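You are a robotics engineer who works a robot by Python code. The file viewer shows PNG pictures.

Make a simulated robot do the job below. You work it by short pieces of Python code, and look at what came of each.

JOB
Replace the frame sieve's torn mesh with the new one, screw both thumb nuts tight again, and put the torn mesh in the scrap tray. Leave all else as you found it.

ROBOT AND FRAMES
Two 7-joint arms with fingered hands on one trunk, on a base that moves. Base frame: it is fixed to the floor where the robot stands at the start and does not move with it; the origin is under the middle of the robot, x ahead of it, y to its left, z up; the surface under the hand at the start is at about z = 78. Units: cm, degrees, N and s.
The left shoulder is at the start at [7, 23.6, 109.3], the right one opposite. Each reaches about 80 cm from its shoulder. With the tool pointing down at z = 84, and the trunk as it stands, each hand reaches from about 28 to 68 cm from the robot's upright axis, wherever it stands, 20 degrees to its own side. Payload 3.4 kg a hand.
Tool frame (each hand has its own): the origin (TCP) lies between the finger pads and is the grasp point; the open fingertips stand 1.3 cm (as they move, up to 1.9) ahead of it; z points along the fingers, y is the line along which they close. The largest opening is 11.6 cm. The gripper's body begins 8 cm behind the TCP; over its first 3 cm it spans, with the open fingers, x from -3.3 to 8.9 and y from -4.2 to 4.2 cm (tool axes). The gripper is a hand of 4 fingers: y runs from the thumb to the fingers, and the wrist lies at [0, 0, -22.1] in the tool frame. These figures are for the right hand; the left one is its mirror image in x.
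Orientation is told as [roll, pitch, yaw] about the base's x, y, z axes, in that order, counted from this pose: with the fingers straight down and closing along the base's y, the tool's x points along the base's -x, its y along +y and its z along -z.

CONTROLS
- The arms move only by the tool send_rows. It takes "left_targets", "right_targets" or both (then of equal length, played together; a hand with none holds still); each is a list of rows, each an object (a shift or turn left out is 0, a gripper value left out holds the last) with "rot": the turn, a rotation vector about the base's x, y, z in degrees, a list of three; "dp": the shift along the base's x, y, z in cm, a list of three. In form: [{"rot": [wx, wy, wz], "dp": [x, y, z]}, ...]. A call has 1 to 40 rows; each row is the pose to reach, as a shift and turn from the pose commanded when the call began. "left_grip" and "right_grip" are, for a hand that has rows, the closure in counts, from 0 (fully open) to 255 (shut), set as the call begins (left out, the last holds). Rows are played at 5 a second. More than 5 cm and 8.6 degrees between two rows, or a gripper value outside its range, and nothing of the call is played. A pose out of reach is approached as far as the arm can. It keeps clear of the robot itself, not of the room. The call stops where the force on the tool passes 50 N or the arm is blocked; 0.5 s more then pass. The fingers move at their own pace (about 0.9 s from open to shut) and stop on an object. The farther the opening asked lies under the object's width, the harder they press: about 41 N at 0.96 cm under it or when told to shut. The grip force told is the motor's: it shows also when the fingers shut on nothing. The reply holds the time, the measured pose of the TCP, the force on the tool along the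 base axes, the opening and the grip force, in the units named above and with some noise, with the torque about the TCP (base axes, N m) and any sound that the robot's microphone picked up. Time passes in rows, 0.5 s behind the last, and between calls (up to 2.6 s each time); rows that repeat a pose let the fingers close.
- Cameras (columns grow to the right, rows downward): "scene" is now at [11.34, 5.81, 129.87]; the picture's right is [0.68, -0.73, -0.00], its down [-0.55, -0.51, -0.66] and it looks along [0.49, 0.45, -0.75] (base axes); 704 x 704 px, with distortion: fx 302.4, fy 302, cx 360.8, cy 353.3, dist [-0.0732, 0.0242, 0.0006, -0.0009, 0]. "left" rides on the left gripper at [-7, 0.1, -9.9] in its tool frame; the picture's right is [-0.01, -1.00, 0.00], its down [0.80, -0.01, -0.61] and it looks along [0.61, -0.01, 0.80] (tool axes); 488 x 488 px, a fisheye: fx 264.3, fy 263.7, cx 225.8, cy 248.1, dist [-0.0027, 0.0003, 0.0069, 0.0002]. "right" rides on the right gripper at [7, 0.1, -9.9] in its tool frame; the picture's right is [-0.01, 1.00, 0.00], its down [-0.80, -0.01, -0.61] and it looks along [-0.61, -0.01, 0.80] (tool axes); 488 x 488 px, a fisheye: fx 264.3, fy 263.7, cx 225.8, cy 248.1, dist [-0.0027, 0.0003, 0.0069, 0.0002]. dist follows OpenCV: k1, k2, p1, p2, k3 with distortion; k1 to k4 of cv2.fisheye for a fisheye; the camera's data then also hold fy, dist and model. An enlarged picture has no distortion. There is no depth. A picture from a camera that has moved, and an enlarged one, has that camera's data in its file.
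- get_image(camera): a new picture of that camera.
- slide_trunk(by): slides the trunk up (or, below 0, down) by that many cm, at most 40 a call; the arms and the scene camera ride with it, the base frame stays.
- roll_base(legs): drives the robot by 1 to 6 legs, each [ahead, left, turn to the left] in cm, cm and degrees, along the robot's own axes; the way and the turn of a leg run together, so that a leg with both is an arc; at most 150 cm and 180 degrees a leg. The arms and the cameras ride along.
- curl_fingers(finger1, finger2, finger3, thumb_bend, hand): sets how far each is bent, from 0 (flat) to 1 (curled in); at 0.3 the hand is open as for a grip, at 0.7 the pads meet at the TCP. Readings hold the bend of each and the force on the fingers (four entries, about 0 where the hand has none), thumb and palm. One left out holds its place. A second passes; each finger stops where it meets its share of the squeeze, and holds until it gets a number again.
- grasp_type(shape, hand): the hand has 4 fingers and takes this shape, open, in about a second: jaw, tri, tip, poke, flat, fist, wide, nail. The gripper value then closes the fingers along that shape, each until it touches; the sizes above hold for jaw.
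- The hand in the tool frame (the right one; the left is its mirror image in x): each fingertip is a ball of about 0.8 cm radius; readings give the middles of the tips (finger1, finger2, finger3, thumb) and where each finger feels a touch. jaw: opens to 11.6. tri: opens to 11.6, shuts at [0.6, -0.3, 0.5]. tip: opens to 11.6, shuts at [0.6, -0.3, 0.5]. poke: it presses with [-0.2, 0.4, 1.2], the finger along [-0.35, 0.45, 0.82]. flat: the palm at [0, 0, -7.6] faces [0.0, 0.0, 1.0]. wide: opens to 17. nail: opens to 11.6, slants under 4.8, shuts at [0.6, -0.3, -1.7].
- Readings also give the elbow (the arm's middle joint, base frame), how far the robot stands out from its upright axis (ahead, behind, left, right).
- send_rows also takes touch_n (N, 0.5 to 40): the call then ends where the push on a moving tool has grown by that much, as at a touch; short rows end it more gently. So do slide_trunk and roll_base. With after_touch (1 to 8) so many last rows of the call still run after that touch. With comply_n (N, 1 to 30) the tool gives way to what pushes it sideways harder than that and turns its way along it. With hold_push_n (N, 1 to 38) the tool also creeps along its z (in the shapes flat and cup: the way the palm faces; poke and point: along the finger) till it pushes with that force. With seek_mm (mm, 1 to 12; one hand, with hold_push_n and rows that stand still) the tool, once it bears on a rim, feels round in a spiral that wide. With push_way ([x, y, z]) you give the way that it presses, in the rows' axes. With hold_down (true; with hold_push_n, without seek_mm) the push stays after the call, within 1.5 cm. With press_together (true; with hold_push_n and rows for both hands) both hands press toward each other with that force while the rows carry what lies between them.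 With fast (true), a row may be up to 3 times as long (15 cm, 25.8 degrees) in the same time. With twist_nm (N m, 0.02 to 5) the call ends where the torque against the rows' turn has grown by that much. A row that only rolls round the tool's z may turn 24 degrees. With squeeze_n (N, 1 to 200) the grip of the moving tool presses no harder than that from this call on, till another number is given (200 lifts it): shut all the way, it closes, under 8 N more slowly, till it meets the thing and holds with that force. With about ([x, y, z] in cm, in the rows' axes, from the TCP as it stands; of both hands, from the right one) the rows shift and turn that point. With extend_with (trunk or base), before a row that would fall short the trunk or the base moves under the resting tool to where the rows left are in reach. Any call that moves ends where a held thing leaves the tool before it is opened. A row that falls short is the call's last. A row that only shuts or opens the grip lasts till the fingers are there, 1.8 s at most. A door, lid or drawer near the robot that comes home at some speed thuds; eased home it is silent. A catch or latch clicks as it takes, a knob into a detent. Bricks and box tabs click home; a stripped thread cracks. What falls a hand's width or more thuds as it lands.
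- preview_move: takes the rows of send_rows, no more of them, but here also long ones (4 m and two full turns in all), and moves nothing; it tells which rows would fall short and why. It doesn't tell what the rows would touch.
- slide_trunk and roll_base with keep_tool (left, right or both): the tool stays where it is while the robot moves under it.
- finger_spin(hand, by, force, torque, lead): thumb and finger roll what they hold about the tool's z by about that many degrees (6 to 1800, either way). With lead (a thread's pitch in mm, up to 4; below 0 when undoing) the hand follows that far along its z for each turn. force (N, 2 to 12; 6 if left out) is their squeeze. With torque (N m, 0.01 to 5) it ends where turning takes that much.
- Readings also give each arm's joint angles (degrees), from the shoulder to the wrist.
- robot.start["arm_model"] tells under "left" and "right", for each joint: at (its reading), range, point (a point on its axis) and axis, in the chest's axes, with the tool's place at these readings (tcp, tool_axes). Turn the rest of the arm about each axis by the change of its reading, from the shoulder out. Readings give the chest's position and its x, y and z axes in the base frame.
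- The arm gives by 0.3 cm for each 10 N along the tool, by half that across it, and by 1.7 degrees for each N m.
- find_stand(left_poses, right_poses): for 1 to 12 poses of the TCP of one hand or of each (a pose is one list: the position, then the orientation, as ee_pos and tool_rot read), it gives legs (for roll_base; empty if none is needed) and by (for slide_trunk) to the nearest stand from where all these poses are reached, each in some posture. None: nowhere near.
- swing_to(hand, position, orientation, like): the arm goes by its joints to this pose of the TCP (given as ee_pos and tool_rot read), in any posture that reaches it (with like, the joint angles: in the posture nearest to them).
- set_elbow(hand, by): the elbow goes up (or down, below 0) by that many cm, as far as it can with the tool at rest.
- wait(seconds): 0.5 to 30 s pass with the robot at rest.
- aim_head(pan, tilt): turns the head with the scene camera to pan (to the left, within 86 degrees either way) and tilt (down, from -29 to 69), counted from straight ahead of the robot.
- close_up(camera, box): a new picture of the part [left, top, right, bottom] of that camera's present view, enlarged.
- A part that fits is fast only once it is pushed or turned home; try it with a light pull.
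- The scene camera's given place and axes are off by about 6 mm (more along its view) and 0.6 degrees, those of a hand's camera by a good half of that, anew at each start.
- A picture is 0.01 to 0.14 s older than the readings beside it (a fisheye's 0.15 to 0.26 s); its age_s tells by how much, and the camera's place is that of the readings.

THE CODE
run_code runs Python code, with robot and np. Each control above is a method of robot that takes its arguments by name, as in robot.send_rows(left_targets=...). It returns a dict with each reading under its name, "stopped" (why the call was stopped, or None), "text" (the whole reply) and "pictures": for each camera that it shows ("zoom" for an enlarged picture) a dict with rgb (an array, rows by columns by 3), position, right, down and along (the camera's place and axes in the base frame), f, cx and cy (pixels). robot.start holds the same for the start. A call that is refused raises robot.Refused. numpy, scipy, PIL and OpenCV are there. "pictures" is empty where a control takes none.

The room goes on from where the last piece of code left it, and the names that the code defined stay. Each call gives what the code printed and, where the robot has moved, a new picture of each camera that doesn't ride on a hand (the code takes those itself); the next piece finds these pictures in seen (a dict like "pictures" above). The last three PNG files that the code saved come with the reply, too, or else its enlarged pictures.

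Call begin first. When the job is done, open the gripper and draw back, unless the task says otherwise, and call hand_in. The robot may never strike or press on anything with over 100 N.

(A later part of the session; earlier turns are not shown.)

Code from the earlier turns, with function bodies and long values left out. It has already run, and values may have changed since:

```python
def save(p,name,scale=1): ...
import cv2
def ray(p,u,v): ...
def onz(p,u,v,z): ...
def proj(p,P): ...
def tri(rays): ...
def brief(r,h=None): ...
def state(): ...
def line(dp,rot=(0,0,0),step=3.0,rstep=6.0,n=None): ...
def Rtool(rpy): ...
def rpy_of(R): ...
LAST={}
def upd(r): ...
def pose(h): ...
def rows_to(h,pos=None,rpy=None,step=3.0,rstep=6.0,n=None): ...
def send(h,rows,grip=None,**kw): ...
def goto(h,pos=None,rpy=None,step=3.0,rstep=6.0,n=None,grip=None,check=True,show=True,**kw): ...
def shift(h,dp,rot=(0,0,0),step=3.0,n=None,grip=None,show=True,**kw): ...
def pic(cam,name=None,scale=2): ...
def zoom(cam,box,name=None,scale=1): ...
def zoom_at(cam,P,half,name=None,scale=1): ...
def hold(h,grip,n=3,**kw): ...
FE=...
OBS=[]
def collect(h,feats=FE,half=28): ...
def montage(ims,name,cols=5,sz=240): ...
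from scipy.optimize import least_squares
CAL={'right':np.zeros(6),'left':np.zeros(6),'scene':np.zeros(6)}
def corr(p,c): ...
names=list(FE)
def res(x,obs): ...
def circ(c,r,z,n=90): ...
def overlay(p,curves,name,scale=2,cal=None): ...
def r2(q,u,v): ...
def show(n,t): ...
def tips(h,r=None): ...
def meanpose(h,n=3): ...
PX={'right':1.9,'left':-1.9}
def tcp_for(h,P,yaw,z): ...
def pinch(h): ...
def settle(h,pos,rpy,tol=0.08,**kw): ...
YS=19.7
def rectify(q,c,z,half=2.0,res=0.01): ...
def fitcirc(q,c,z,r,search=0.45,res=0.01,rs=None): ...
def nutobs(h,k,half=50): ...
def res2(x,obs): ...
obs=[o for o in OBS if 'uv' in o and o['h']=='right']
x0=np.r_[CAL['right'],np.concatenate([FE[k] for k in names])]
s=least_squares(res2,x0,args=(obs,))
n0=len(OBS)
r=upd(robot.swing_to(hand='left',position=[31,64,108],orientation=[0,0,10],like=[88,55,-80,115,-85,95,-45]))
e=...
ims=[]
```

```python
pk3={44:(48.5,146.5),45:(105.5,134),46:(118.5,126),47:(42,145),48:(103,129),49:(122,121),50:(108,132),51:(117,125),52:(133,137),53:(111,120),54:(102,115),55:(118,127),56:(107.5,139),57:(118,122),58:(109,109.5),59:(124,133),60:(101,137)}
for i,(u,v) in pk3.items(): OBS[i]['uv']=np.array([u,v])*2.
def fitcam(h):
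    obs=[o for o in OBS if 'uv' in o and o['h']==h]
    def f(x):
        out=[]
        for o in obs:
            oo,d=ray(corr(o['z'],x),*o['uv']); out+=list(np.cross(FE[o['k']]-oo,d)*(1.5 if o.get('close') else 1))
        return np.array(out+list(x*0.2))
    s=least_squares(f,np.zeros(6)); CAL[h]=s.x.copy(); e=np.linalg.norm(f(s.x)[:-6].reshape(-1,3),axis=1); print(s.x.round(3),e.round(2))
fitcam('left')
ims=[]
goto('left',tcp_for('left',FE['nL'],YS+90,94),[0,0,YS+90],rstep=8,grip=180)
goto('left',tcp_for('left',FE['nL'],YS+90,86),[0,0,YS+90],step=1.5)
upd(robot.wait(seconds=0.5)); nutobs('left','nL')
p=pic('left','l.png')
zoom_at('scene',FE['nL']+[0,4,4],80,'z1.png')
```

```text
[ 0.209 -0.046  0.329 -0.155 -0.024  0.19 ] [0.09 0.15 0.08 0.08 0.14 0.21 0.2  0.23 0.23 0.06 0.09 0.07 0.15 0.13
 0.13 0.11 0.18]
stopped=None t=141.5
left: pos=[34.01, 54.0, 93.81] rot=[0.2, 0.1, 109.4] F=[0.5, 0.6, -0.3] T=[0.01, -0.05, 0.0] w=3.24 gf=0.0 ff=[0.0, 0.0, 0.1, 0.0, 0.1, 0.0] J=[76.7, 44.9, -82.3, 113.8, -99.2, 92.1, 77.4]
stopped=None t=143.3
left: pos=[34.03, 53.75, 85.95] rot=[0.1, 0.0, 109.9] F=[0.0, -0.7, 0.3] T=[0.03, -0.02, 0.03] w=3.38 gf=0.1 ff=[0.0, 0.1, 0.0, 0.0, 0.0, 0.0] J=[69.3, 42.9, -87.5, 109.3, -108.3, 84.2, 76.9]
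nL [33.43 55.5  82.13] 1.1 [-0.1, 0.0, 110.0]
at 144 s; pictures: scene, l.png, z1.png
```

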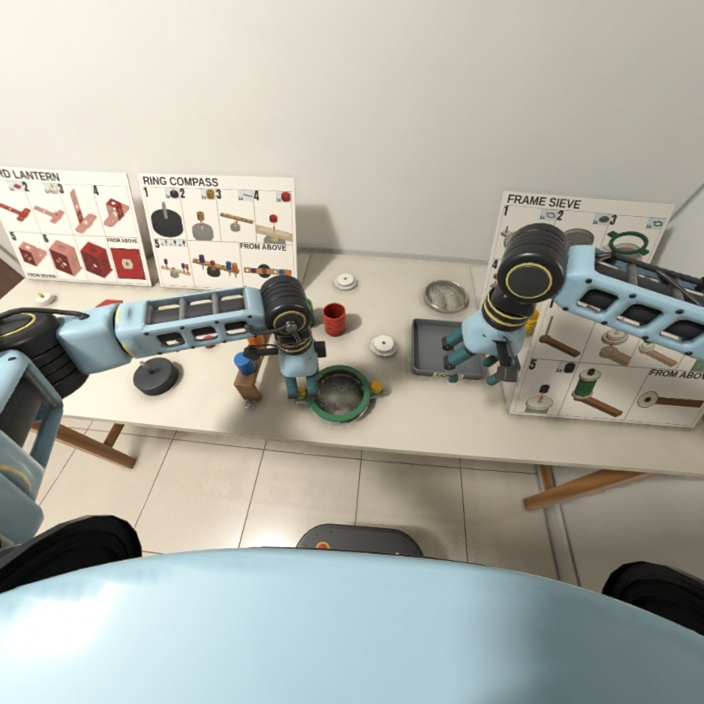

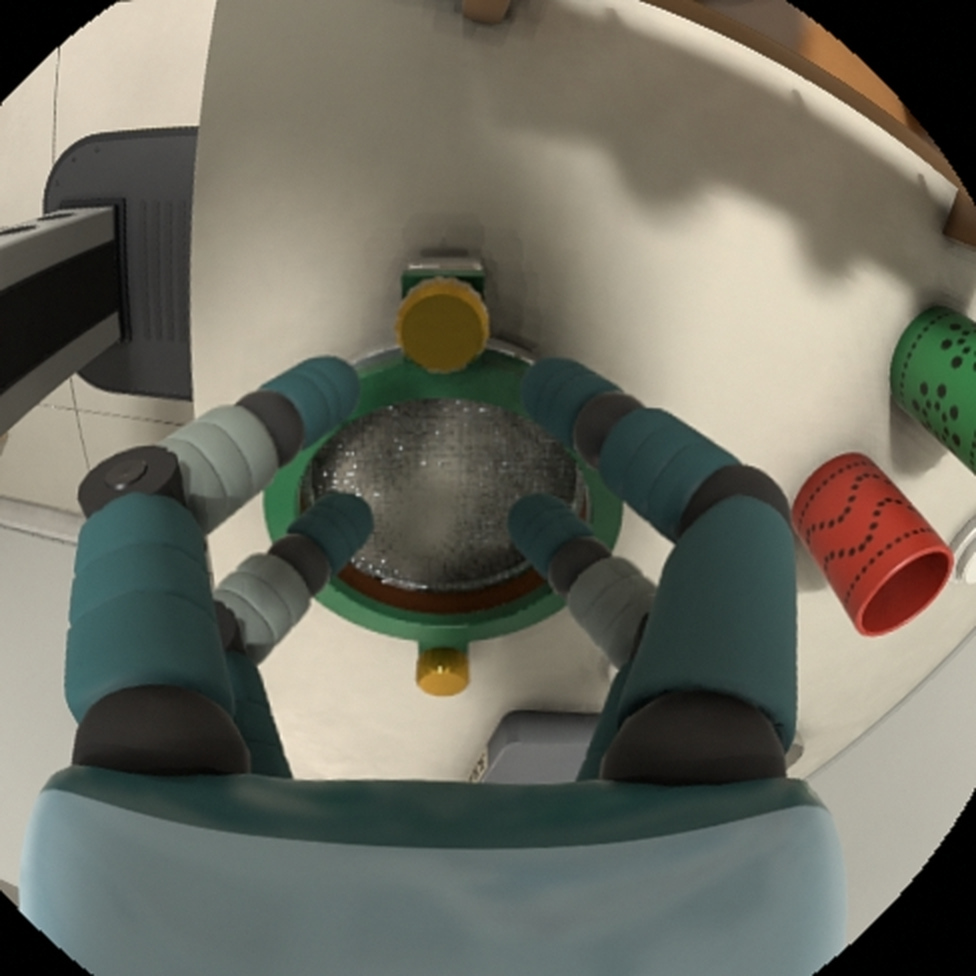

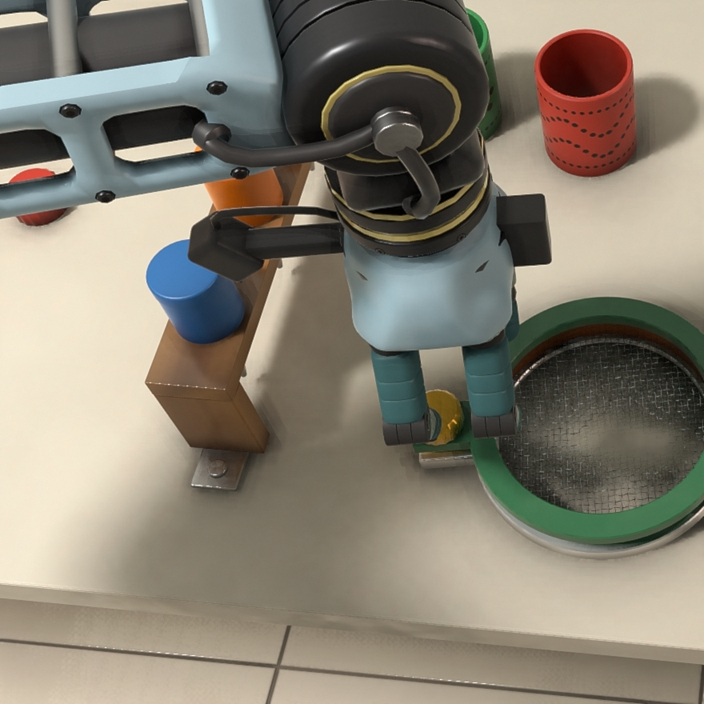

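```python
def tcp_px(P,yaw,z,px):
    R=Rtool([0,0,yaw]); return np.array([P[0],P[1],z])-R@np.array([px,0,0])
FE['nL'][:2]=[33.43,55.58]
t=tcp_px(FE['nL'],YS+90,85,1.9)
goto('left',t,[0,0,YS+90],step=1.5,grip=255,squeeze_n=12); hold('left',None,3); settle('left',t,[0,0,YS+90])
r=shift('left',[0,0,-2],step=0.1,touch_n=4)
print(tips('left').round(2),r.get('left_touch'))
r=hold('left',None,8,hold_push_n=10,hold_down=True); brief(r,'left'); print(r['left_fingertips'],r.get('left_mean force'),r.get('left_touch'))
zoom_at('scene',FE['nL']+[0,4,4],80,'z1.png')
```

```text
stopped=None t=144.9
left: pos=[32.9, 57.15, 85.05] rot=[-0.1, 0.0, 110.0] F=[-0.4, -0.9, 0.1] T=[0.02, -0.02, 0.0] w=0.49 gf=0.1 ff=[0.1, 0.0, 0.0, 0.1, 0.0, 0.1] J=[67.8, 49.7, -87.8, 111.9, -109.2, 81.7, 73.1]
stopped=None t=147.0
left: pos=[32.58, 57.43, 85.04] rot=[0.3, 0.4, 109.4] F=[-0.3, 0.3, -0.2] T=[0.0, 0.01, 0.05] w=0.0 gf=11.1 ff=[0.1, 0.0, 0.1, 0.1, 0.0, 0.1] J=[67.6, 50.7, -87.7, 112.5, -108.8, 81.3, 72.2]
stopped=stopped in row 20 (left hand): the force on the tool changed by as much as was asked; the commanded pose now lies on the row's line, as far along as the tool got t=151.4
left: pos=[32.58, 57.64, 83.55] rot=[0.2, 0.4, 109.4] F=[0.2, 0.8, 1.0] T=[-0.04, -0.01, 0.02] w=0.0 gf=11.7 ff=[0.1, 0.0, 0.0, 0.1, 0.0, 0.0] J=[68.3, 50.4, -90.6, 111.4, -109.3, 78.7, 72.3]
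[[31.39 59.13 83.17]
 [32.73 55.72 83.25]
 [33.67 55.98 83.13]
 [32.34 59.55 83.11]] None
stopped=None t=153.2
left: pos=[32.59, 57.64, 83.51] rot=[0.1, 0.6, 109.5] F=[-0.2, 1.5, 8.2] T=[-0.08, -0.05, -0.01] w=0.0 gf=12.2 ff=[0.1, 0.0, 0.0, 0.0, 0.0, 0.0] J=[68.2, 50.4, -90.5, 111.2, -109.3, 78.5, 72.1]
[[-1.8, 0.63, 0.37], [1.86, 0.5, 0.31], [1.93, -0.48, 0.43], [-1.88, -0.41, 0.43]] [-0.94, 1.54, 8.39] None
at 153 s; pictures: scene, z1.png
```

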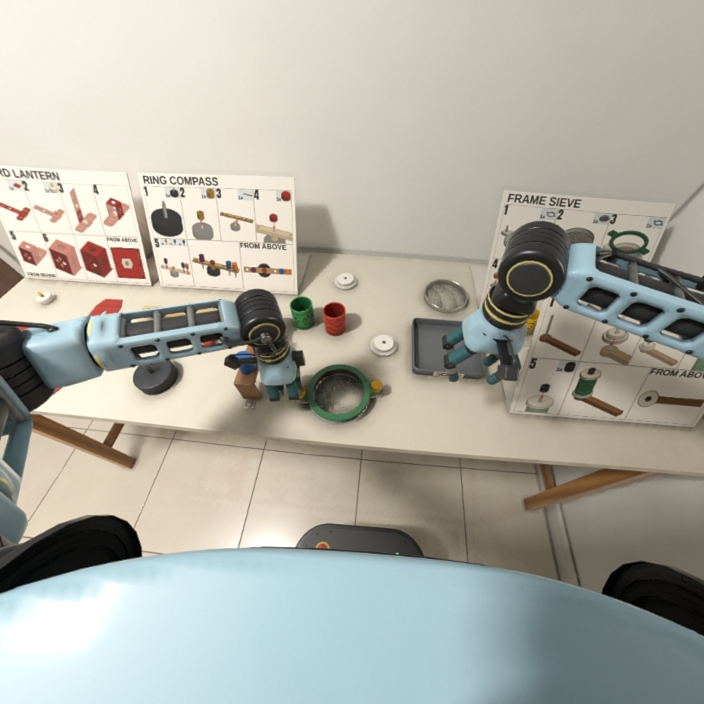

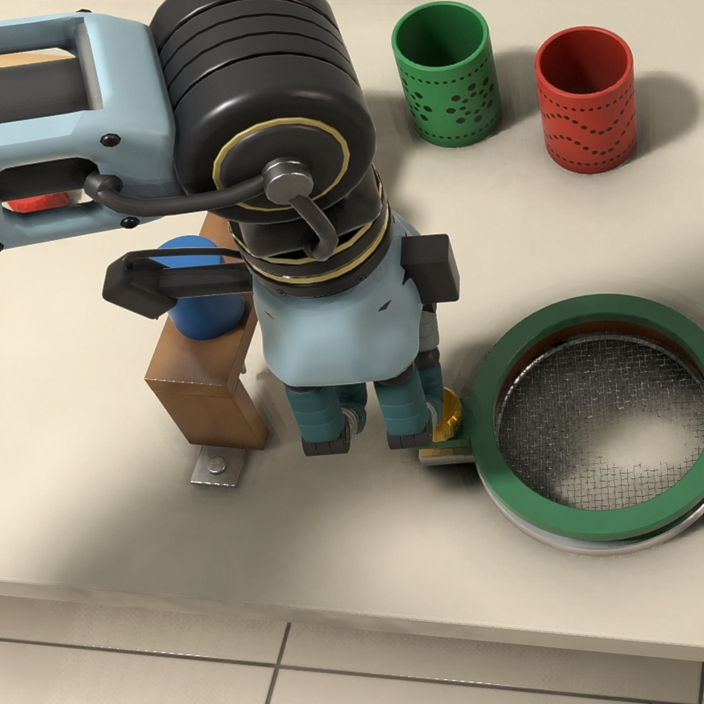

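```python
def seenut(h,P,half=50,search=0.45,save_as=None):
    upd(robot.wait(seconds=0.5))
    z=zoom_at(h,P,half); q=corr(z,h)
    C,rr,vis=fitcirc(q,P,P[2],1.1,search=search,rs=[1.06,1.08,1.1,1.12,1.14])
    p,R=pose(h); T=R.T@(C-p)
    print(f'{h} nut world {C.round(2)} r={rr} tool {T.round(2)}')
    if save_as: overlay(z,[circ(C,rr,C[2])]+[circ(t,0.8,t[2],20) for t in tips(h)],save_as,cal=h)
    return C,T,vis
y0=YS-90-15
goto('right',tcp_for('right',FE['nR'],y0,90),[0,0,y0],rstep=8,grip=175)
goto('right',tcp_for('right',FE['nR'],y0,84.5),[0,0,y0],step=1.5)
C,T,v=seenut('right',FE['nR'])
goto('right',tcp_for('right',C,y0,82.0),[0,0,y0],step=0.5,touch_n=6)
C,T,v=seenut('right',FE['nR'],half=70,save_as='o0.png')
zoom_at('scene',FE['nR']+[0,0,2],59,'z1.png')
print(LAST['left_mean force'])
```

```text
stopped=None t=156.1
right: pos=[39.31, 38.02, 90.03] rot=[-0.4, -0.1, -85.3] F=[-1.1, 0.2, 0.1] T=[0.0, 0.02, -0.01] w=3.57 gf=0.1 ff=[0.1, 0.1, 0.0, 0.0, 0.0, 0.0] J=[77.6, 21.7, -88.4, 94.7, 78.6, -88.1, 78.5]
stopped=None t=157.4
right: pos=[39.04, 38.25, 84.53] rot=[0.0, 0.0, -85.3] F=[-0.6, -0.2, -0.2] T=[-0.02, 0.01, -0.02] w=3.57 gf=0.2 ff=[0.0, 0.0, 0.1, 0.1, 0.0, 0.0] J=[72.3, 20.4, -91.7, 91.5, 72.9, -82.7, 77.9]
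right nut world [39.   40.09 82.12] r=1.1 tool [1.8  0.02 2.23]
stopped=None t=160.1
right: pos=[39.23, 38.11, 82.2] rot=[0.0, 0.0, -85.3] F=[0.1, 0.6, 1.1] T=[0.01, 0.02, 0.0] w=3.57 gf=0.0 ff=[0.0, 0.0, 0.0, 0.0, 0.1, 0.1] J=[71.1, 19.7, -94.0, 89.2, 71.9, -79.6, 77.2]
right nut world [39.   40.15 82.12] r=1.1 tool [ 2.04 -0.06  0.08]
[-0.44, 0.5, 8.7]
at 161 s; pictures: scene, o0.png, z1.png
```

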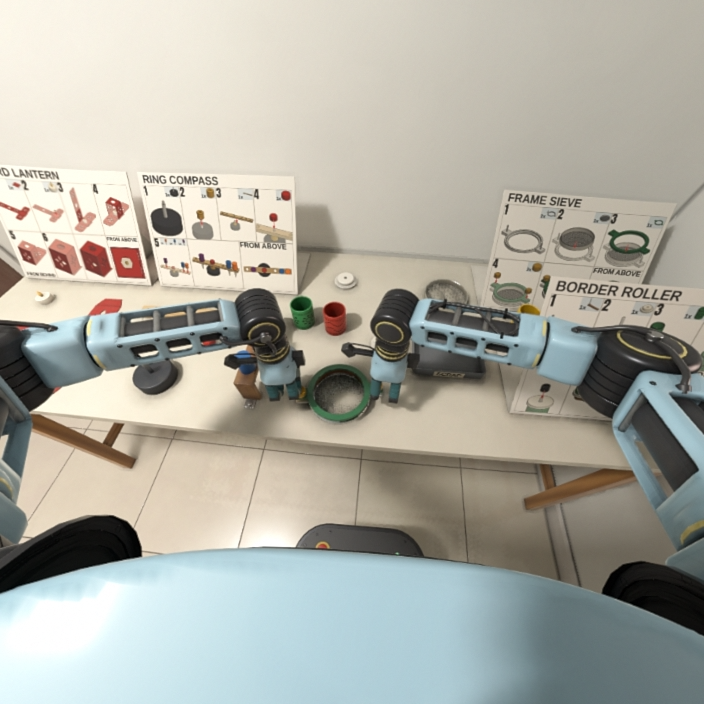

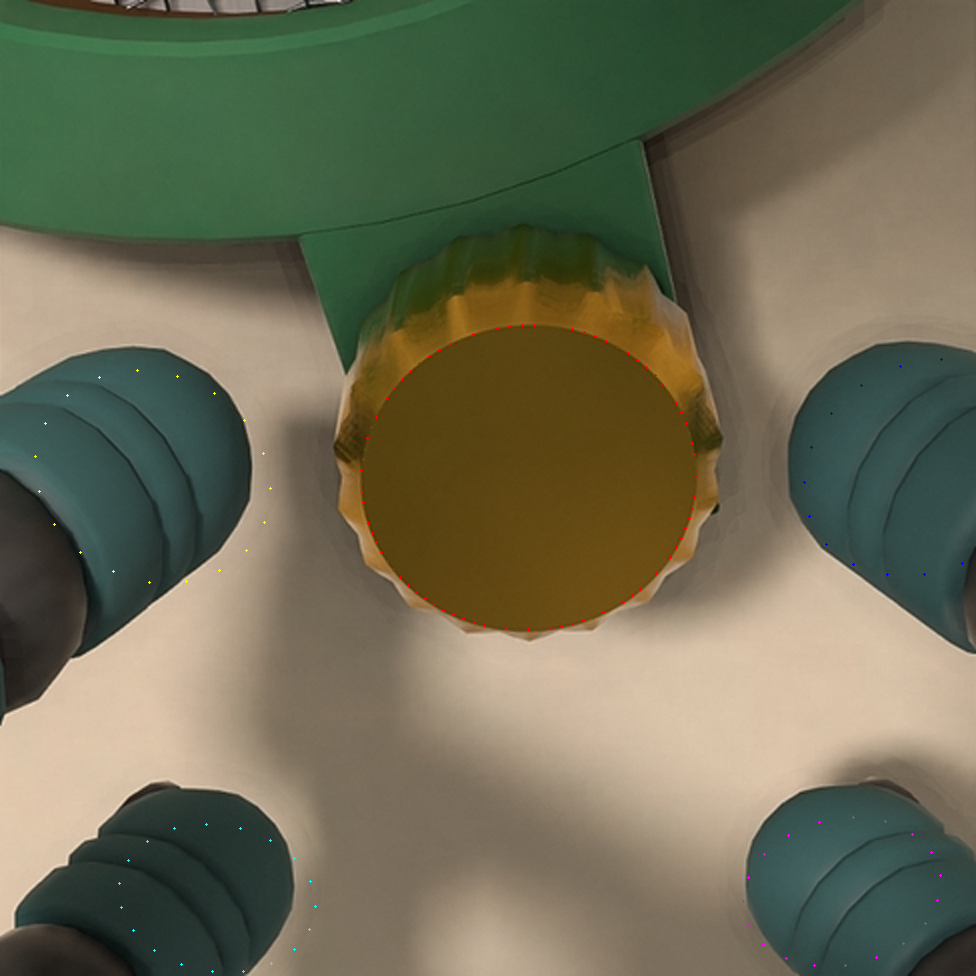

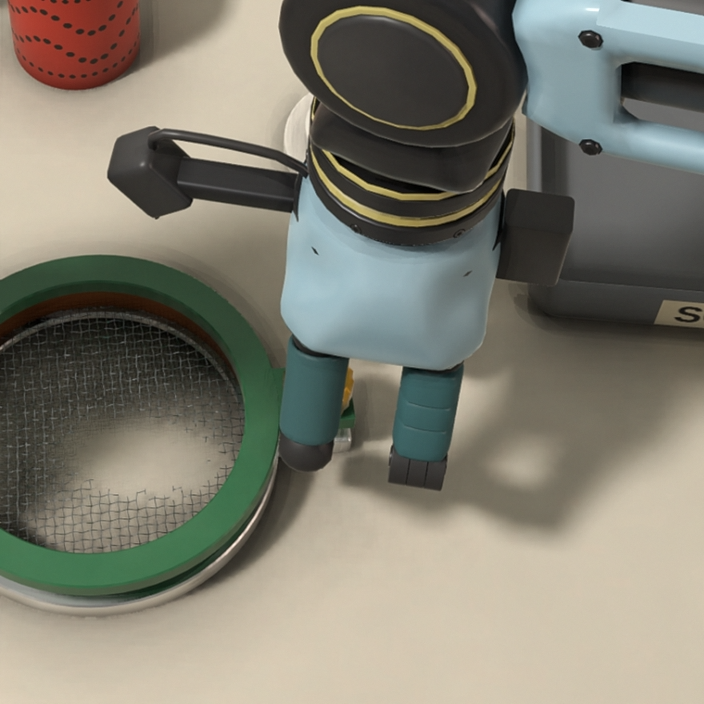

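```python
def axis_torque(h,r=None):
    r=r or LAST
    p,R=pose(h); off=(R@np.array([PX[h],0,0.45]))/100
    F=np.array(r.get(h+'_mean force',r[h+'_ft_force'])); T=np.array(r[h+'_wrist_torque'])
    return (T-np.cross(off,F))[2]
def rep(h,r,tag=''):
    F=r.get(h+'_mean force',r[h+'_ft_force'])
    o='left' if h=='right' else 'right'
    print(tag,f"stop={r['stopped']} pinch={pinch(h).round(2)} rot={r[h+'_tool_rot']} F={F} Tz={axis_torque(h,r):.3f} w={r[h+'_width']} gf={r[h+'_finger_force']} ff={r[h+'_finger forces'][:4]} otherF={r.get(o+'_mean force',r[o+'_ft_force'])}", [l for l in r['text'].split('\n') if 'sound' in l or 'heard' in l or 'mic' in l])
def turn(h,deg,dz=0,step=8.0,pad=0,**kw):
    n=int(np.ceil(abs(deg)/step)); R=pose(h)[1]
    ab=(R@np.array([PX[h],0,0])).tolist()
    rows=line([0,0,dz],[0,0,deg],n=n); rows+= [rows[-1]]*pad
    return send(h,rows,about=ab,**kw)
shift('right',[0,0.05,-0.2],n=2)
r=hold('right',255,8,squeeze_n=24); rep('right',r,'grip'); print(r['right_fingertips'],r.get('right_touch'))
z=zoom_at('right',FE['nR'],70,'o0.png',2)
```

```text
stopped=None t=161.4
right: pos=[39.15, 38.14, 81.97] rot=[0.0, -0.1, -85.3] F=[-0.3, -0.6, 0.9] T=[-0.02, -0.03, 0.02] w=3.57 gf=0.1 ff=[0.0, 0.0, 0.0, 0.0, 0.0, 0.0] J=[70.8, 19.4, -94.1, 88.6, 71.7, -79.4, 77.1]
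grip stop=None pinch=[38.94 40.06 81.54] rot=[0.0, -0.1, -85.3] F=[0.13, 0.05, 0.06] Tz=0.043 w=1.46 gf=23.6 ff=[21.1, 0.0, 0.0, 0.0] otherF=[-0.32, 0.45, 9.35] []
[[1.94, 1.84, 0.36], [-1.92, 0.24, 0.39], [-1.91, -0.55, 0.38], [1.81, -1.69, 0.21]] [[1.81, 1.25, 0.43], None, None, [1.82, -1.25, 0.28]]
at 164 s; pictures: scene, o0.png
```

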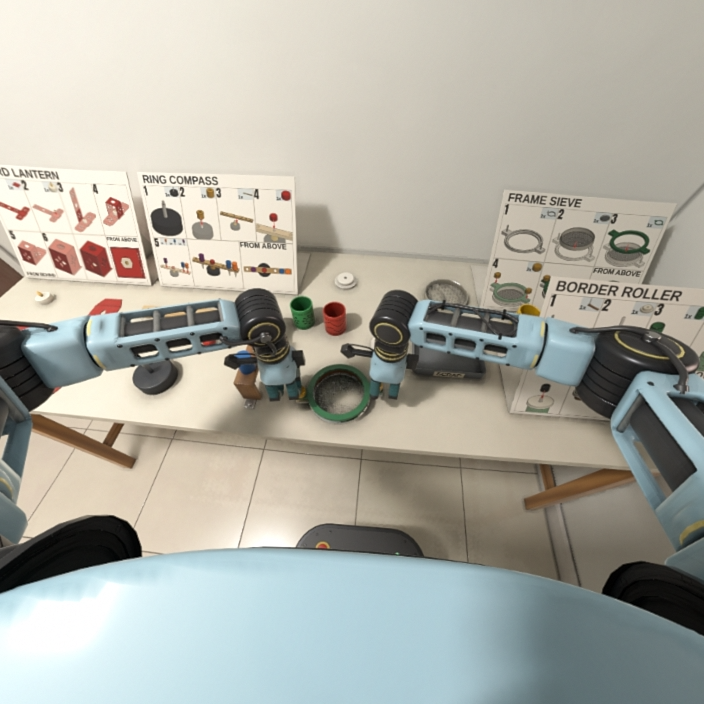

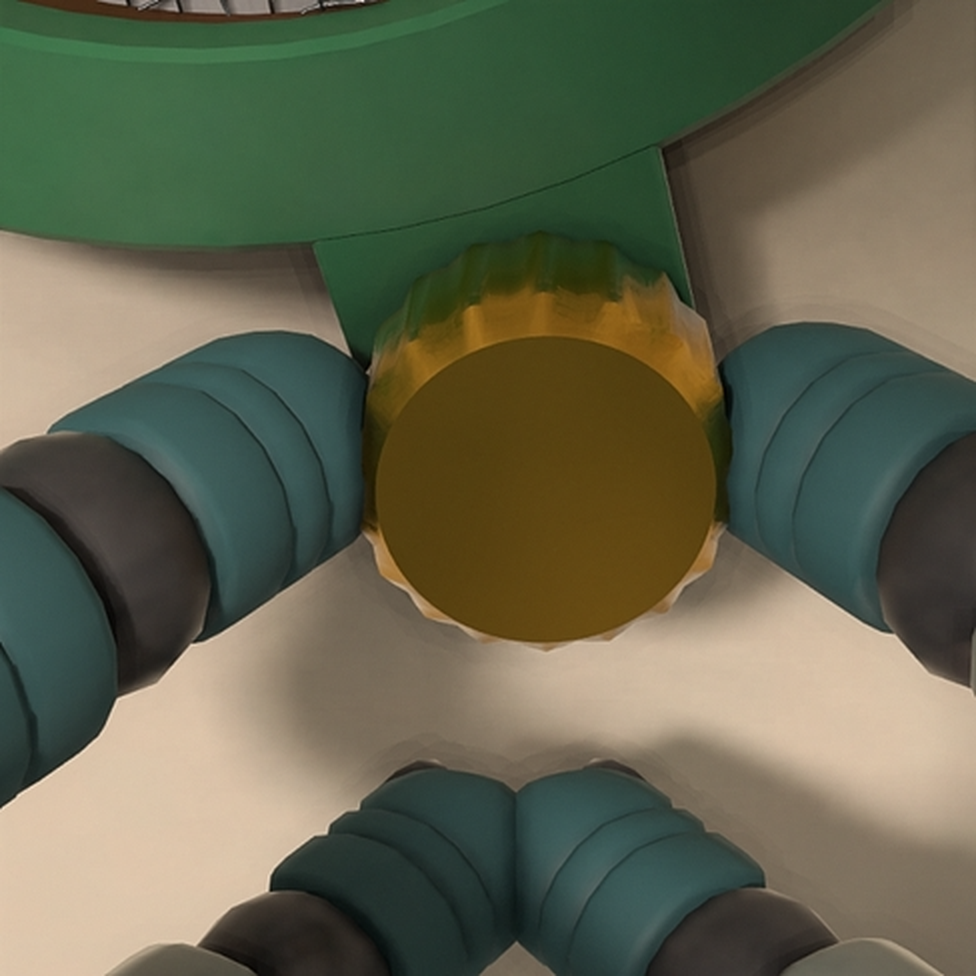

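```python
ims=[]
def ribview(h,P,tag=''):
    z=zoom_at(h,P,50); q=corr(z,h)
    C,rr,vis=fitcirc(q,P,P[2],1.1,rs=[1.06,1.08,1.1,1.12,1.14,1.16])
    im=rectify(q,C,P[2],1.8,0.012); cv2.putText(im,tag,(5,25),0,0.8,(255,0,0),2); ims.append(im); return C
ribview('right',FE['nR'],'0')
for i in range(9):
    r=turn('right',4,pad=2); rep('right',r,str(4*(i+1))); 
    ribview('right',FE['nR'],str(4*(i+1)))
montage(ims,'m.png',cols=4,sz=300)
```

```text
4 stop=None pinch=[38.98 40.11 81.47] rot=[0.2, 0.0, -81.5] F=[-0.71, 0.68, 0.21] Tz=-0.081 w=1.45 gf=23.5 ff=[21.8, 0.1, 0.0, 0.0] otherF=[-0.26, -0.54, 8.8] []
8 stop=None pinch=[39.06 39.98 81.42] rot=[0.2, -0.1, -77.9] F=[0.28, 0.47, 0.16] Tz=-0.123 w=1.45 gf=24.4 ff=[21.6, 0.0, 0.0, 0.1] otherF=[-0.42, -0.07, 9.78] []
12 stop=None pinch=[39.   40.07 81.37] rot=[0.1, 0.1, -73.7] F=[1.17, 0.28, 0.45] Tz=-0.217 w=1.46 gf=24.1 ff=[23.4, 0.0, 0.0, 0.0] otherF=[-0.9, 1.07, 9.85] []
16 stop=None pinch=[39.08 40.18 81.46] rot=[0.3, -0.1, -69.8] F=[1.97, -0.94, -0.1] Tz=-0.261 w=1.46 gf=23.7 ff=[24.0, 0.0, 0.1, 0.0] otherF=[-0.68, 0.58, 9.44] []
20 stop=None pinch=[38.84 40.39 81.41] rot=[0.3, 0.1, -65.2] F=[-1.84, 4.43, -0.03] Tz=-0.047 w=1.45 gf=24.0 ff=[20.6, 0.0, 0.0, 0.1] otherF=[-0.2, -1.13, 8.85] []
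24 stop=None pinch=[39.03 40.13 81.41] rot=[0.1, 0.3, -61.4] F=[-1.74, 3.32, 3.23] Tz=-0.029 w=0.96 gf=0.2 ff=[0.0, 0.0, 0.1, 0.1] otherF=[-0.29, -0.91, 7.19] []
28 stop=stopped in row 3 (right hand): the held thing left the tool; the commanded pose is now the measured one pinch=[39.   40.15 81.47] rot=[0.4, 0.4, -58.0] F=[-0.85, -0.73, -0.27] Tz=-0.021 w=0.0 gf=23.9 ff=[0.1, 0.0, 0.0, 0.1] otherF=[-0.01, -0.12, 0.95] []
32 stop=None pinch=[38.95 40.07 81.43] rot=[0.2, 0.1, -54.1] F=[0.23, -2.34, 0.58] Tz=-0.043 w=0.0 gf=23.9 ff=[0.0, 0.0, 0.0, 0.0] otherF=[-2.71, 3.63, 4.74] []
36 stop=None pinch=[39.03 39.88 81.41] rot=[0.2, 0.0, -50.2] F=[0.95, -5.24, 1.6] Tz=-0.110 w=0.0 gf=24.1 ff=[0.0, 0.1, 0.1, 0.0] otherF=[-4.27, 5.6, 6.88] []
at 172 s; pictures: scene, m.png
```

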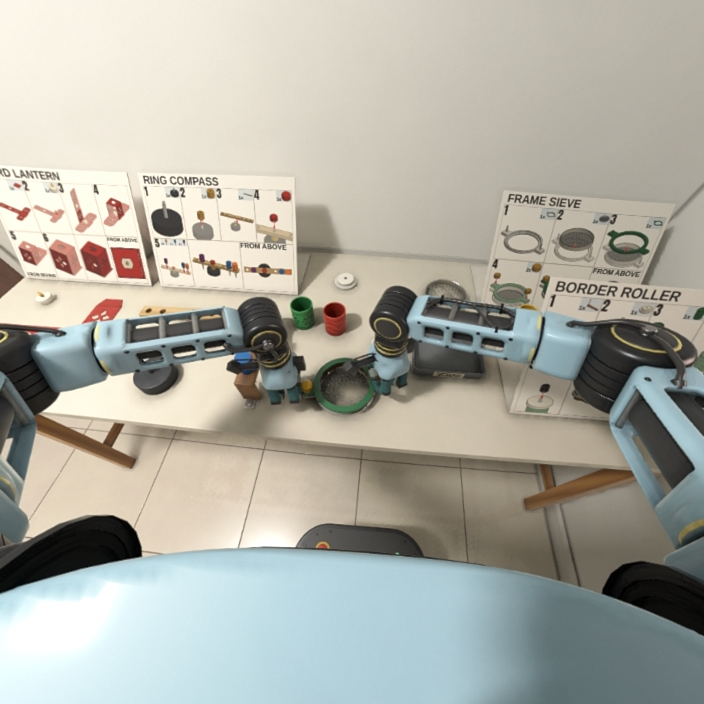

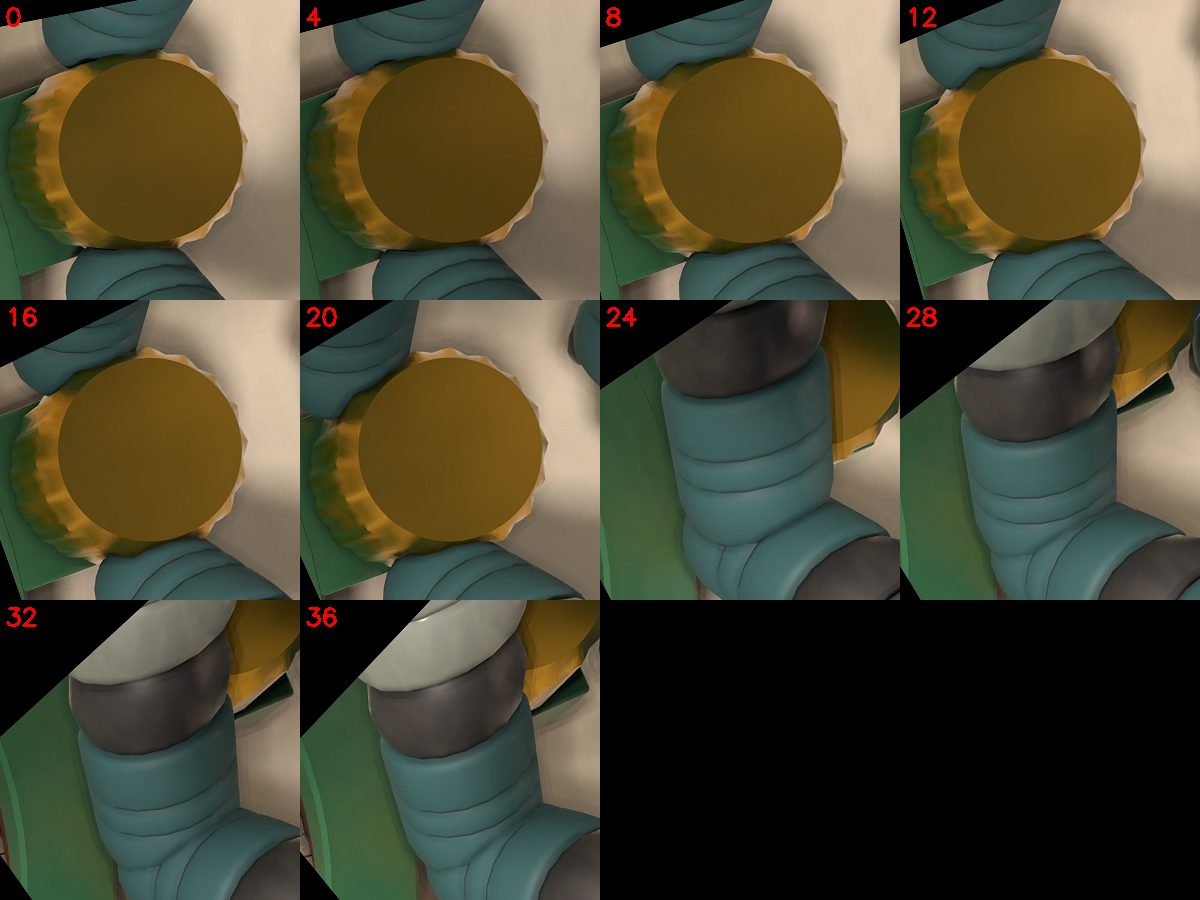

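```python
r=upd(robot.wait(seconds=0.5)); print(r['text'])
pic('right','r.png'); pic('left','l.png')
zoom_at('scene',[37,47,82],75,'z1.png')
```

```text
clock: 172.8
left_ee_pos: [32.56, 57.73, 81.79]
left_tool_rot: [0.0, 0.8, 109.6]
left_ft_force: [-4.4, 5.2, 6.1]
left_mean force: [-4.05, 5.69, 7.27]
left_still pressing with: 10
left_wrist_torque: [-0.18, -0.12, 0.01]
left_width: 0.0
left_finger_force: 12.1
left_shape: tip
left_bend: [0.71, 0.7, 0.75, 0.73]
left_finger forces: [0.0, 0.1, 0.0, 0.0, 0.1, 0.0]
left_fingertips: [[-1.94, 0.54, 0.45], [1.92, 0.73, 0.51], [1.82, 0.19, -0.05], [-1.9, -0.14, 0.26]]
left_joint angles: [66.6, 49.8, -91.4, 109.7, -111.0, 76.7, 71.8]
left_elbow: [12.55, 79.43, 112.04]
right_ee_pos: [40.26, 38.42, 81.85]
right_tool_rot: [0.1, 0.0, -50.1]
right_ft_force: [1.0, -5.6, 1.9]
right_mean force: [1.45, -5.21, 1.69]
right_wrist_torque: [0.01, 0.0, -0.09]
right_width: 0.0
right_finger_force: 23.3
right_shape: tip
right_bend: [0.75, 0.73, 0.71, 0.73]
right_finger forces: [0.0, 0.0, 0.0, 0.0, 0.1, 0.1]
right_fingertips: [[1.94, -0.1, 0.05], [-1.9, 0.13, 0.23], [-1.9, -0.46, 0.51], [1.91, -0.69, 0.45]]
right_joint angles: [72.8, 18.0, -96.3, 85.3, 74.0, -77.3, 40.3]
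right_elbow: [32.12, 9.7, 111.48]
trunk travel left (down, up): [-70.4, 23.6]
robot x, y, heading: [-5.62, 32.9, 10.2]
stands out: [50.8, 26.3, 49.1, 35.7]
chest position: [-4.79, 33.13, 119.68]
chest axes: [[0.9843, 0.1762, -0.0014], [-0.1762, 0.9843, -0.0006], [0.0013, 0.0008, 1.0]]
head pan, tilt: [5.1, 55.0]
at 173 s; pictures: scene, r.png, l.png, z1.png
```

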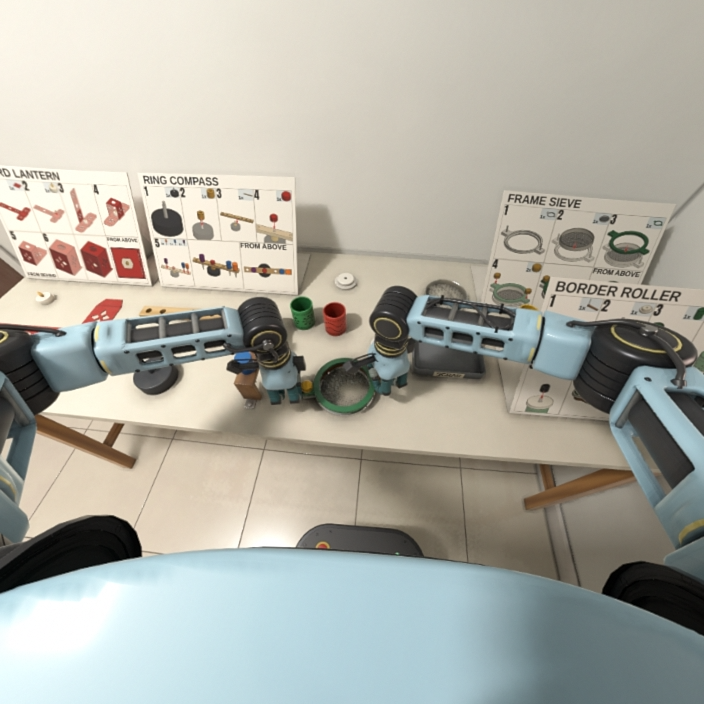

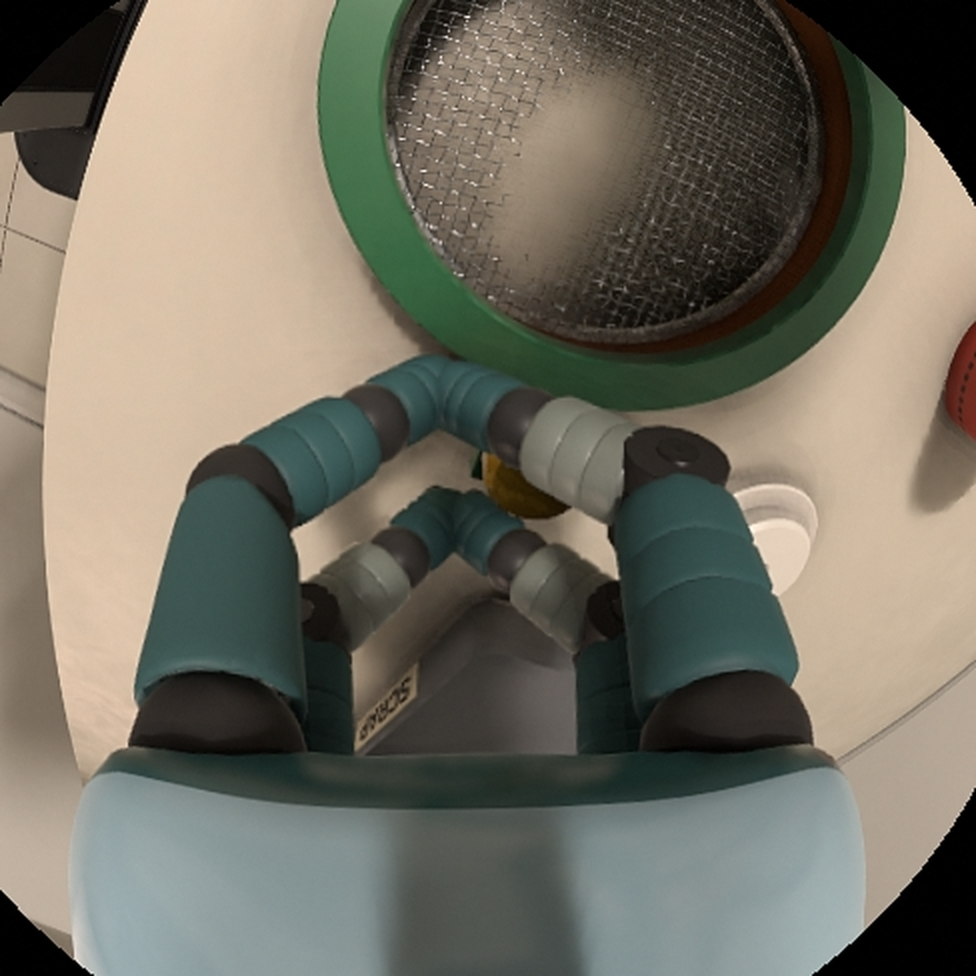

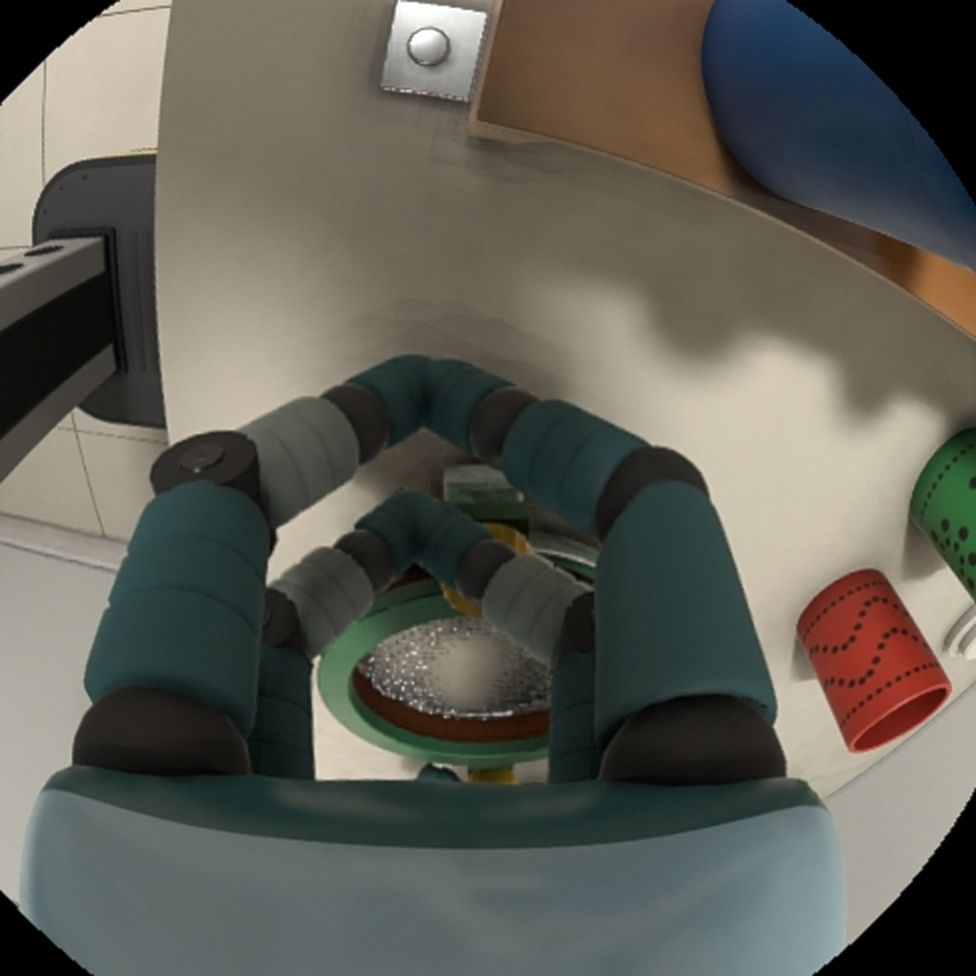

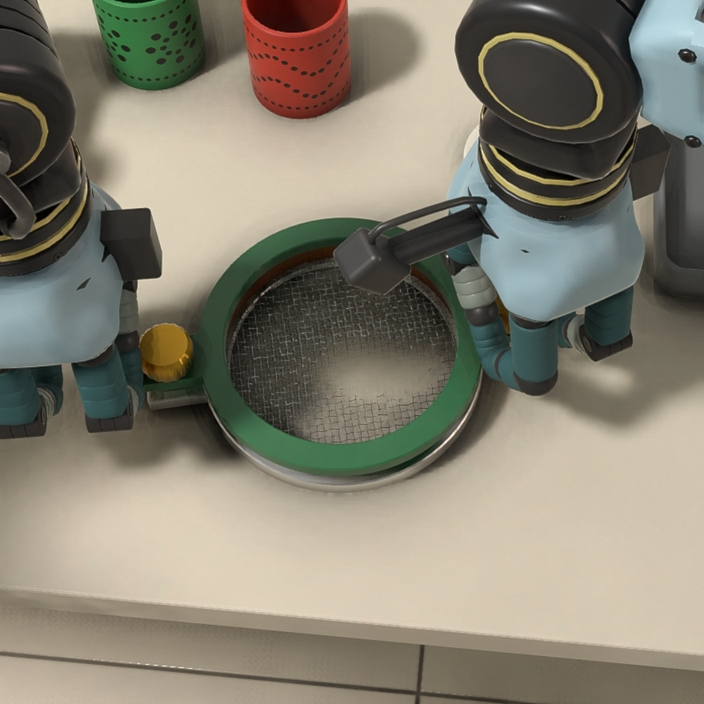

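```python
r=upd(robot.send_rows(left_targets=line([0,0,6],step=1),right_targets=line([0,0,6],step=1))); brief(r)
def polar(im,res=0.012,r0=1.0,r1=1.45):
    n=im.shape[0]; a=np.radians(np.arange(-90,90,0.25)); rr=np.arange(r0,r1,0.005)
    X=n/2-.5+np.outer(rr/res,np.cos(a)); Y=n/2-.5-np.outer(rr/res,np.sin(a))
    return cv2.remap(im,X.astype(np.float32),Y.astype(np.float32),cv2.INTER_CUBIC)
M=np.vstack([polar(im) for im in ims[:6]])
M=cv2.resize(M,None,fx=1.6,fy=1.6)
for k in range(-80,90,20): cv2.line(M,(int((k+90)*4*1.6),0),(int((k+90)*4*1.6),M.shape[0]),(255,0,0),1)
save(M,'m.png')
```

```text
stopped=None t=174.5
left: pos=[32.64, 57.5, 87.54] rot=[0.2, 0.4, 109.6] F=[-1.1, 0.6, -0.4] T=[0.01, -0.01, -0.04] w=0.0 gf=12.1 ff=[0.0, 0.0, 0.0, 0.1, 0.1, 0.0] J=[71.4, 52.0, -87.1, 114.8, -105.2, 83.8, 72.7]
right: pos=[40.31, 38.67, 87.82] rot=[0.2, 0.1, -50.0] F=[0.2, 0.2, 0.6] T=[-0.01, -0.02, 0.02] w=0.0 gf=23.8 ff=[0.0, 0.1, 0.1, 0.0, 0.0, 0.0] J=[77.5, 20.0, -91.8, 90.8, 77.9, -83.8, 41.8]
at 175 s; pictures: scene, m.png
```

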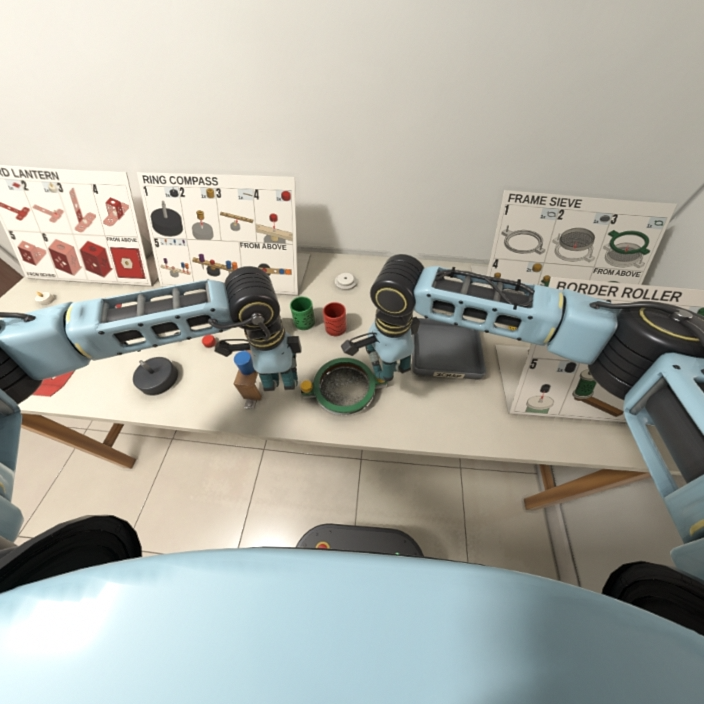

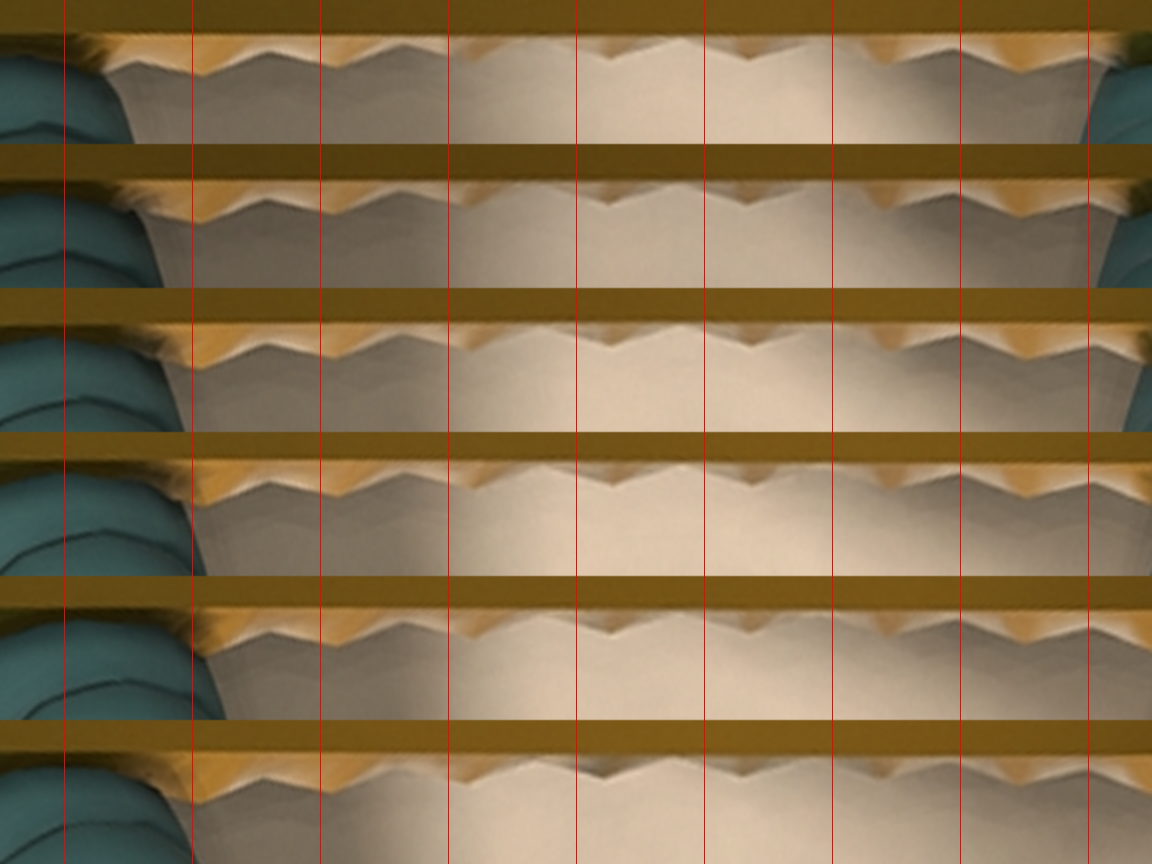

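```python
upd(robot.send_rows(left_targets=line([0,0,2],n=4),right_targets=line([0,0,2],n=4),left_grip=150,right_grip=150))
def findnut(h,guess,zt=82.12):
    # coarse: colour blob, then circle fit
    upd(robot.wait(seconds=0.5))
    z=zoom_at(h,[guess[0],guess[1],zt],60); q=corr(z,h)
    im=rectify(q,guess,zt,3.0,0.02).astype(int)
    m=((im[...,0]-im[...,2]>0.55*im[...,0])&(im[...,0]>im[...,1])&(im[...,0]>50)).astype(np.uint8)
    m=cv2.morphologyEx(m,cv2.MORPH_CLOSE,np.ones((9,9)))
    d=cv2.distanceTransform(m,cv2.DIST_L2,5); i,j=np.unravel_index(d.argmax(),d.shape)
    c=np.array([guess[0]-(i-149.5)*.02,guess[1]-(j-149.5)*.02,zt])
    return seenut(h,c,search=0.6)
ims=[]
C,T,v=findnut('right',[41.2,38.8]); ims.append(v); NR=C
C,T,v=findnut('left',[35.2,54.2]); ims.append(v); NL=C
montage(ims,'m.png',cols=2,sz=400)
d=NL-NR; print(np.linalg.norm(d),np.degrees(np.arctan2(d[1],d[0])))
```

```text
right nut world [41.74 39.68 82.12] r=1.1 tool [-0.24  1.71  7.7 ]
left nut world [35.   54.63 82.12] r=1.1 tool [ 3.62 -1.3   7.52]
16.39908838929774 114.26757166108747
at 178 s; pictures: scene, m.png
```

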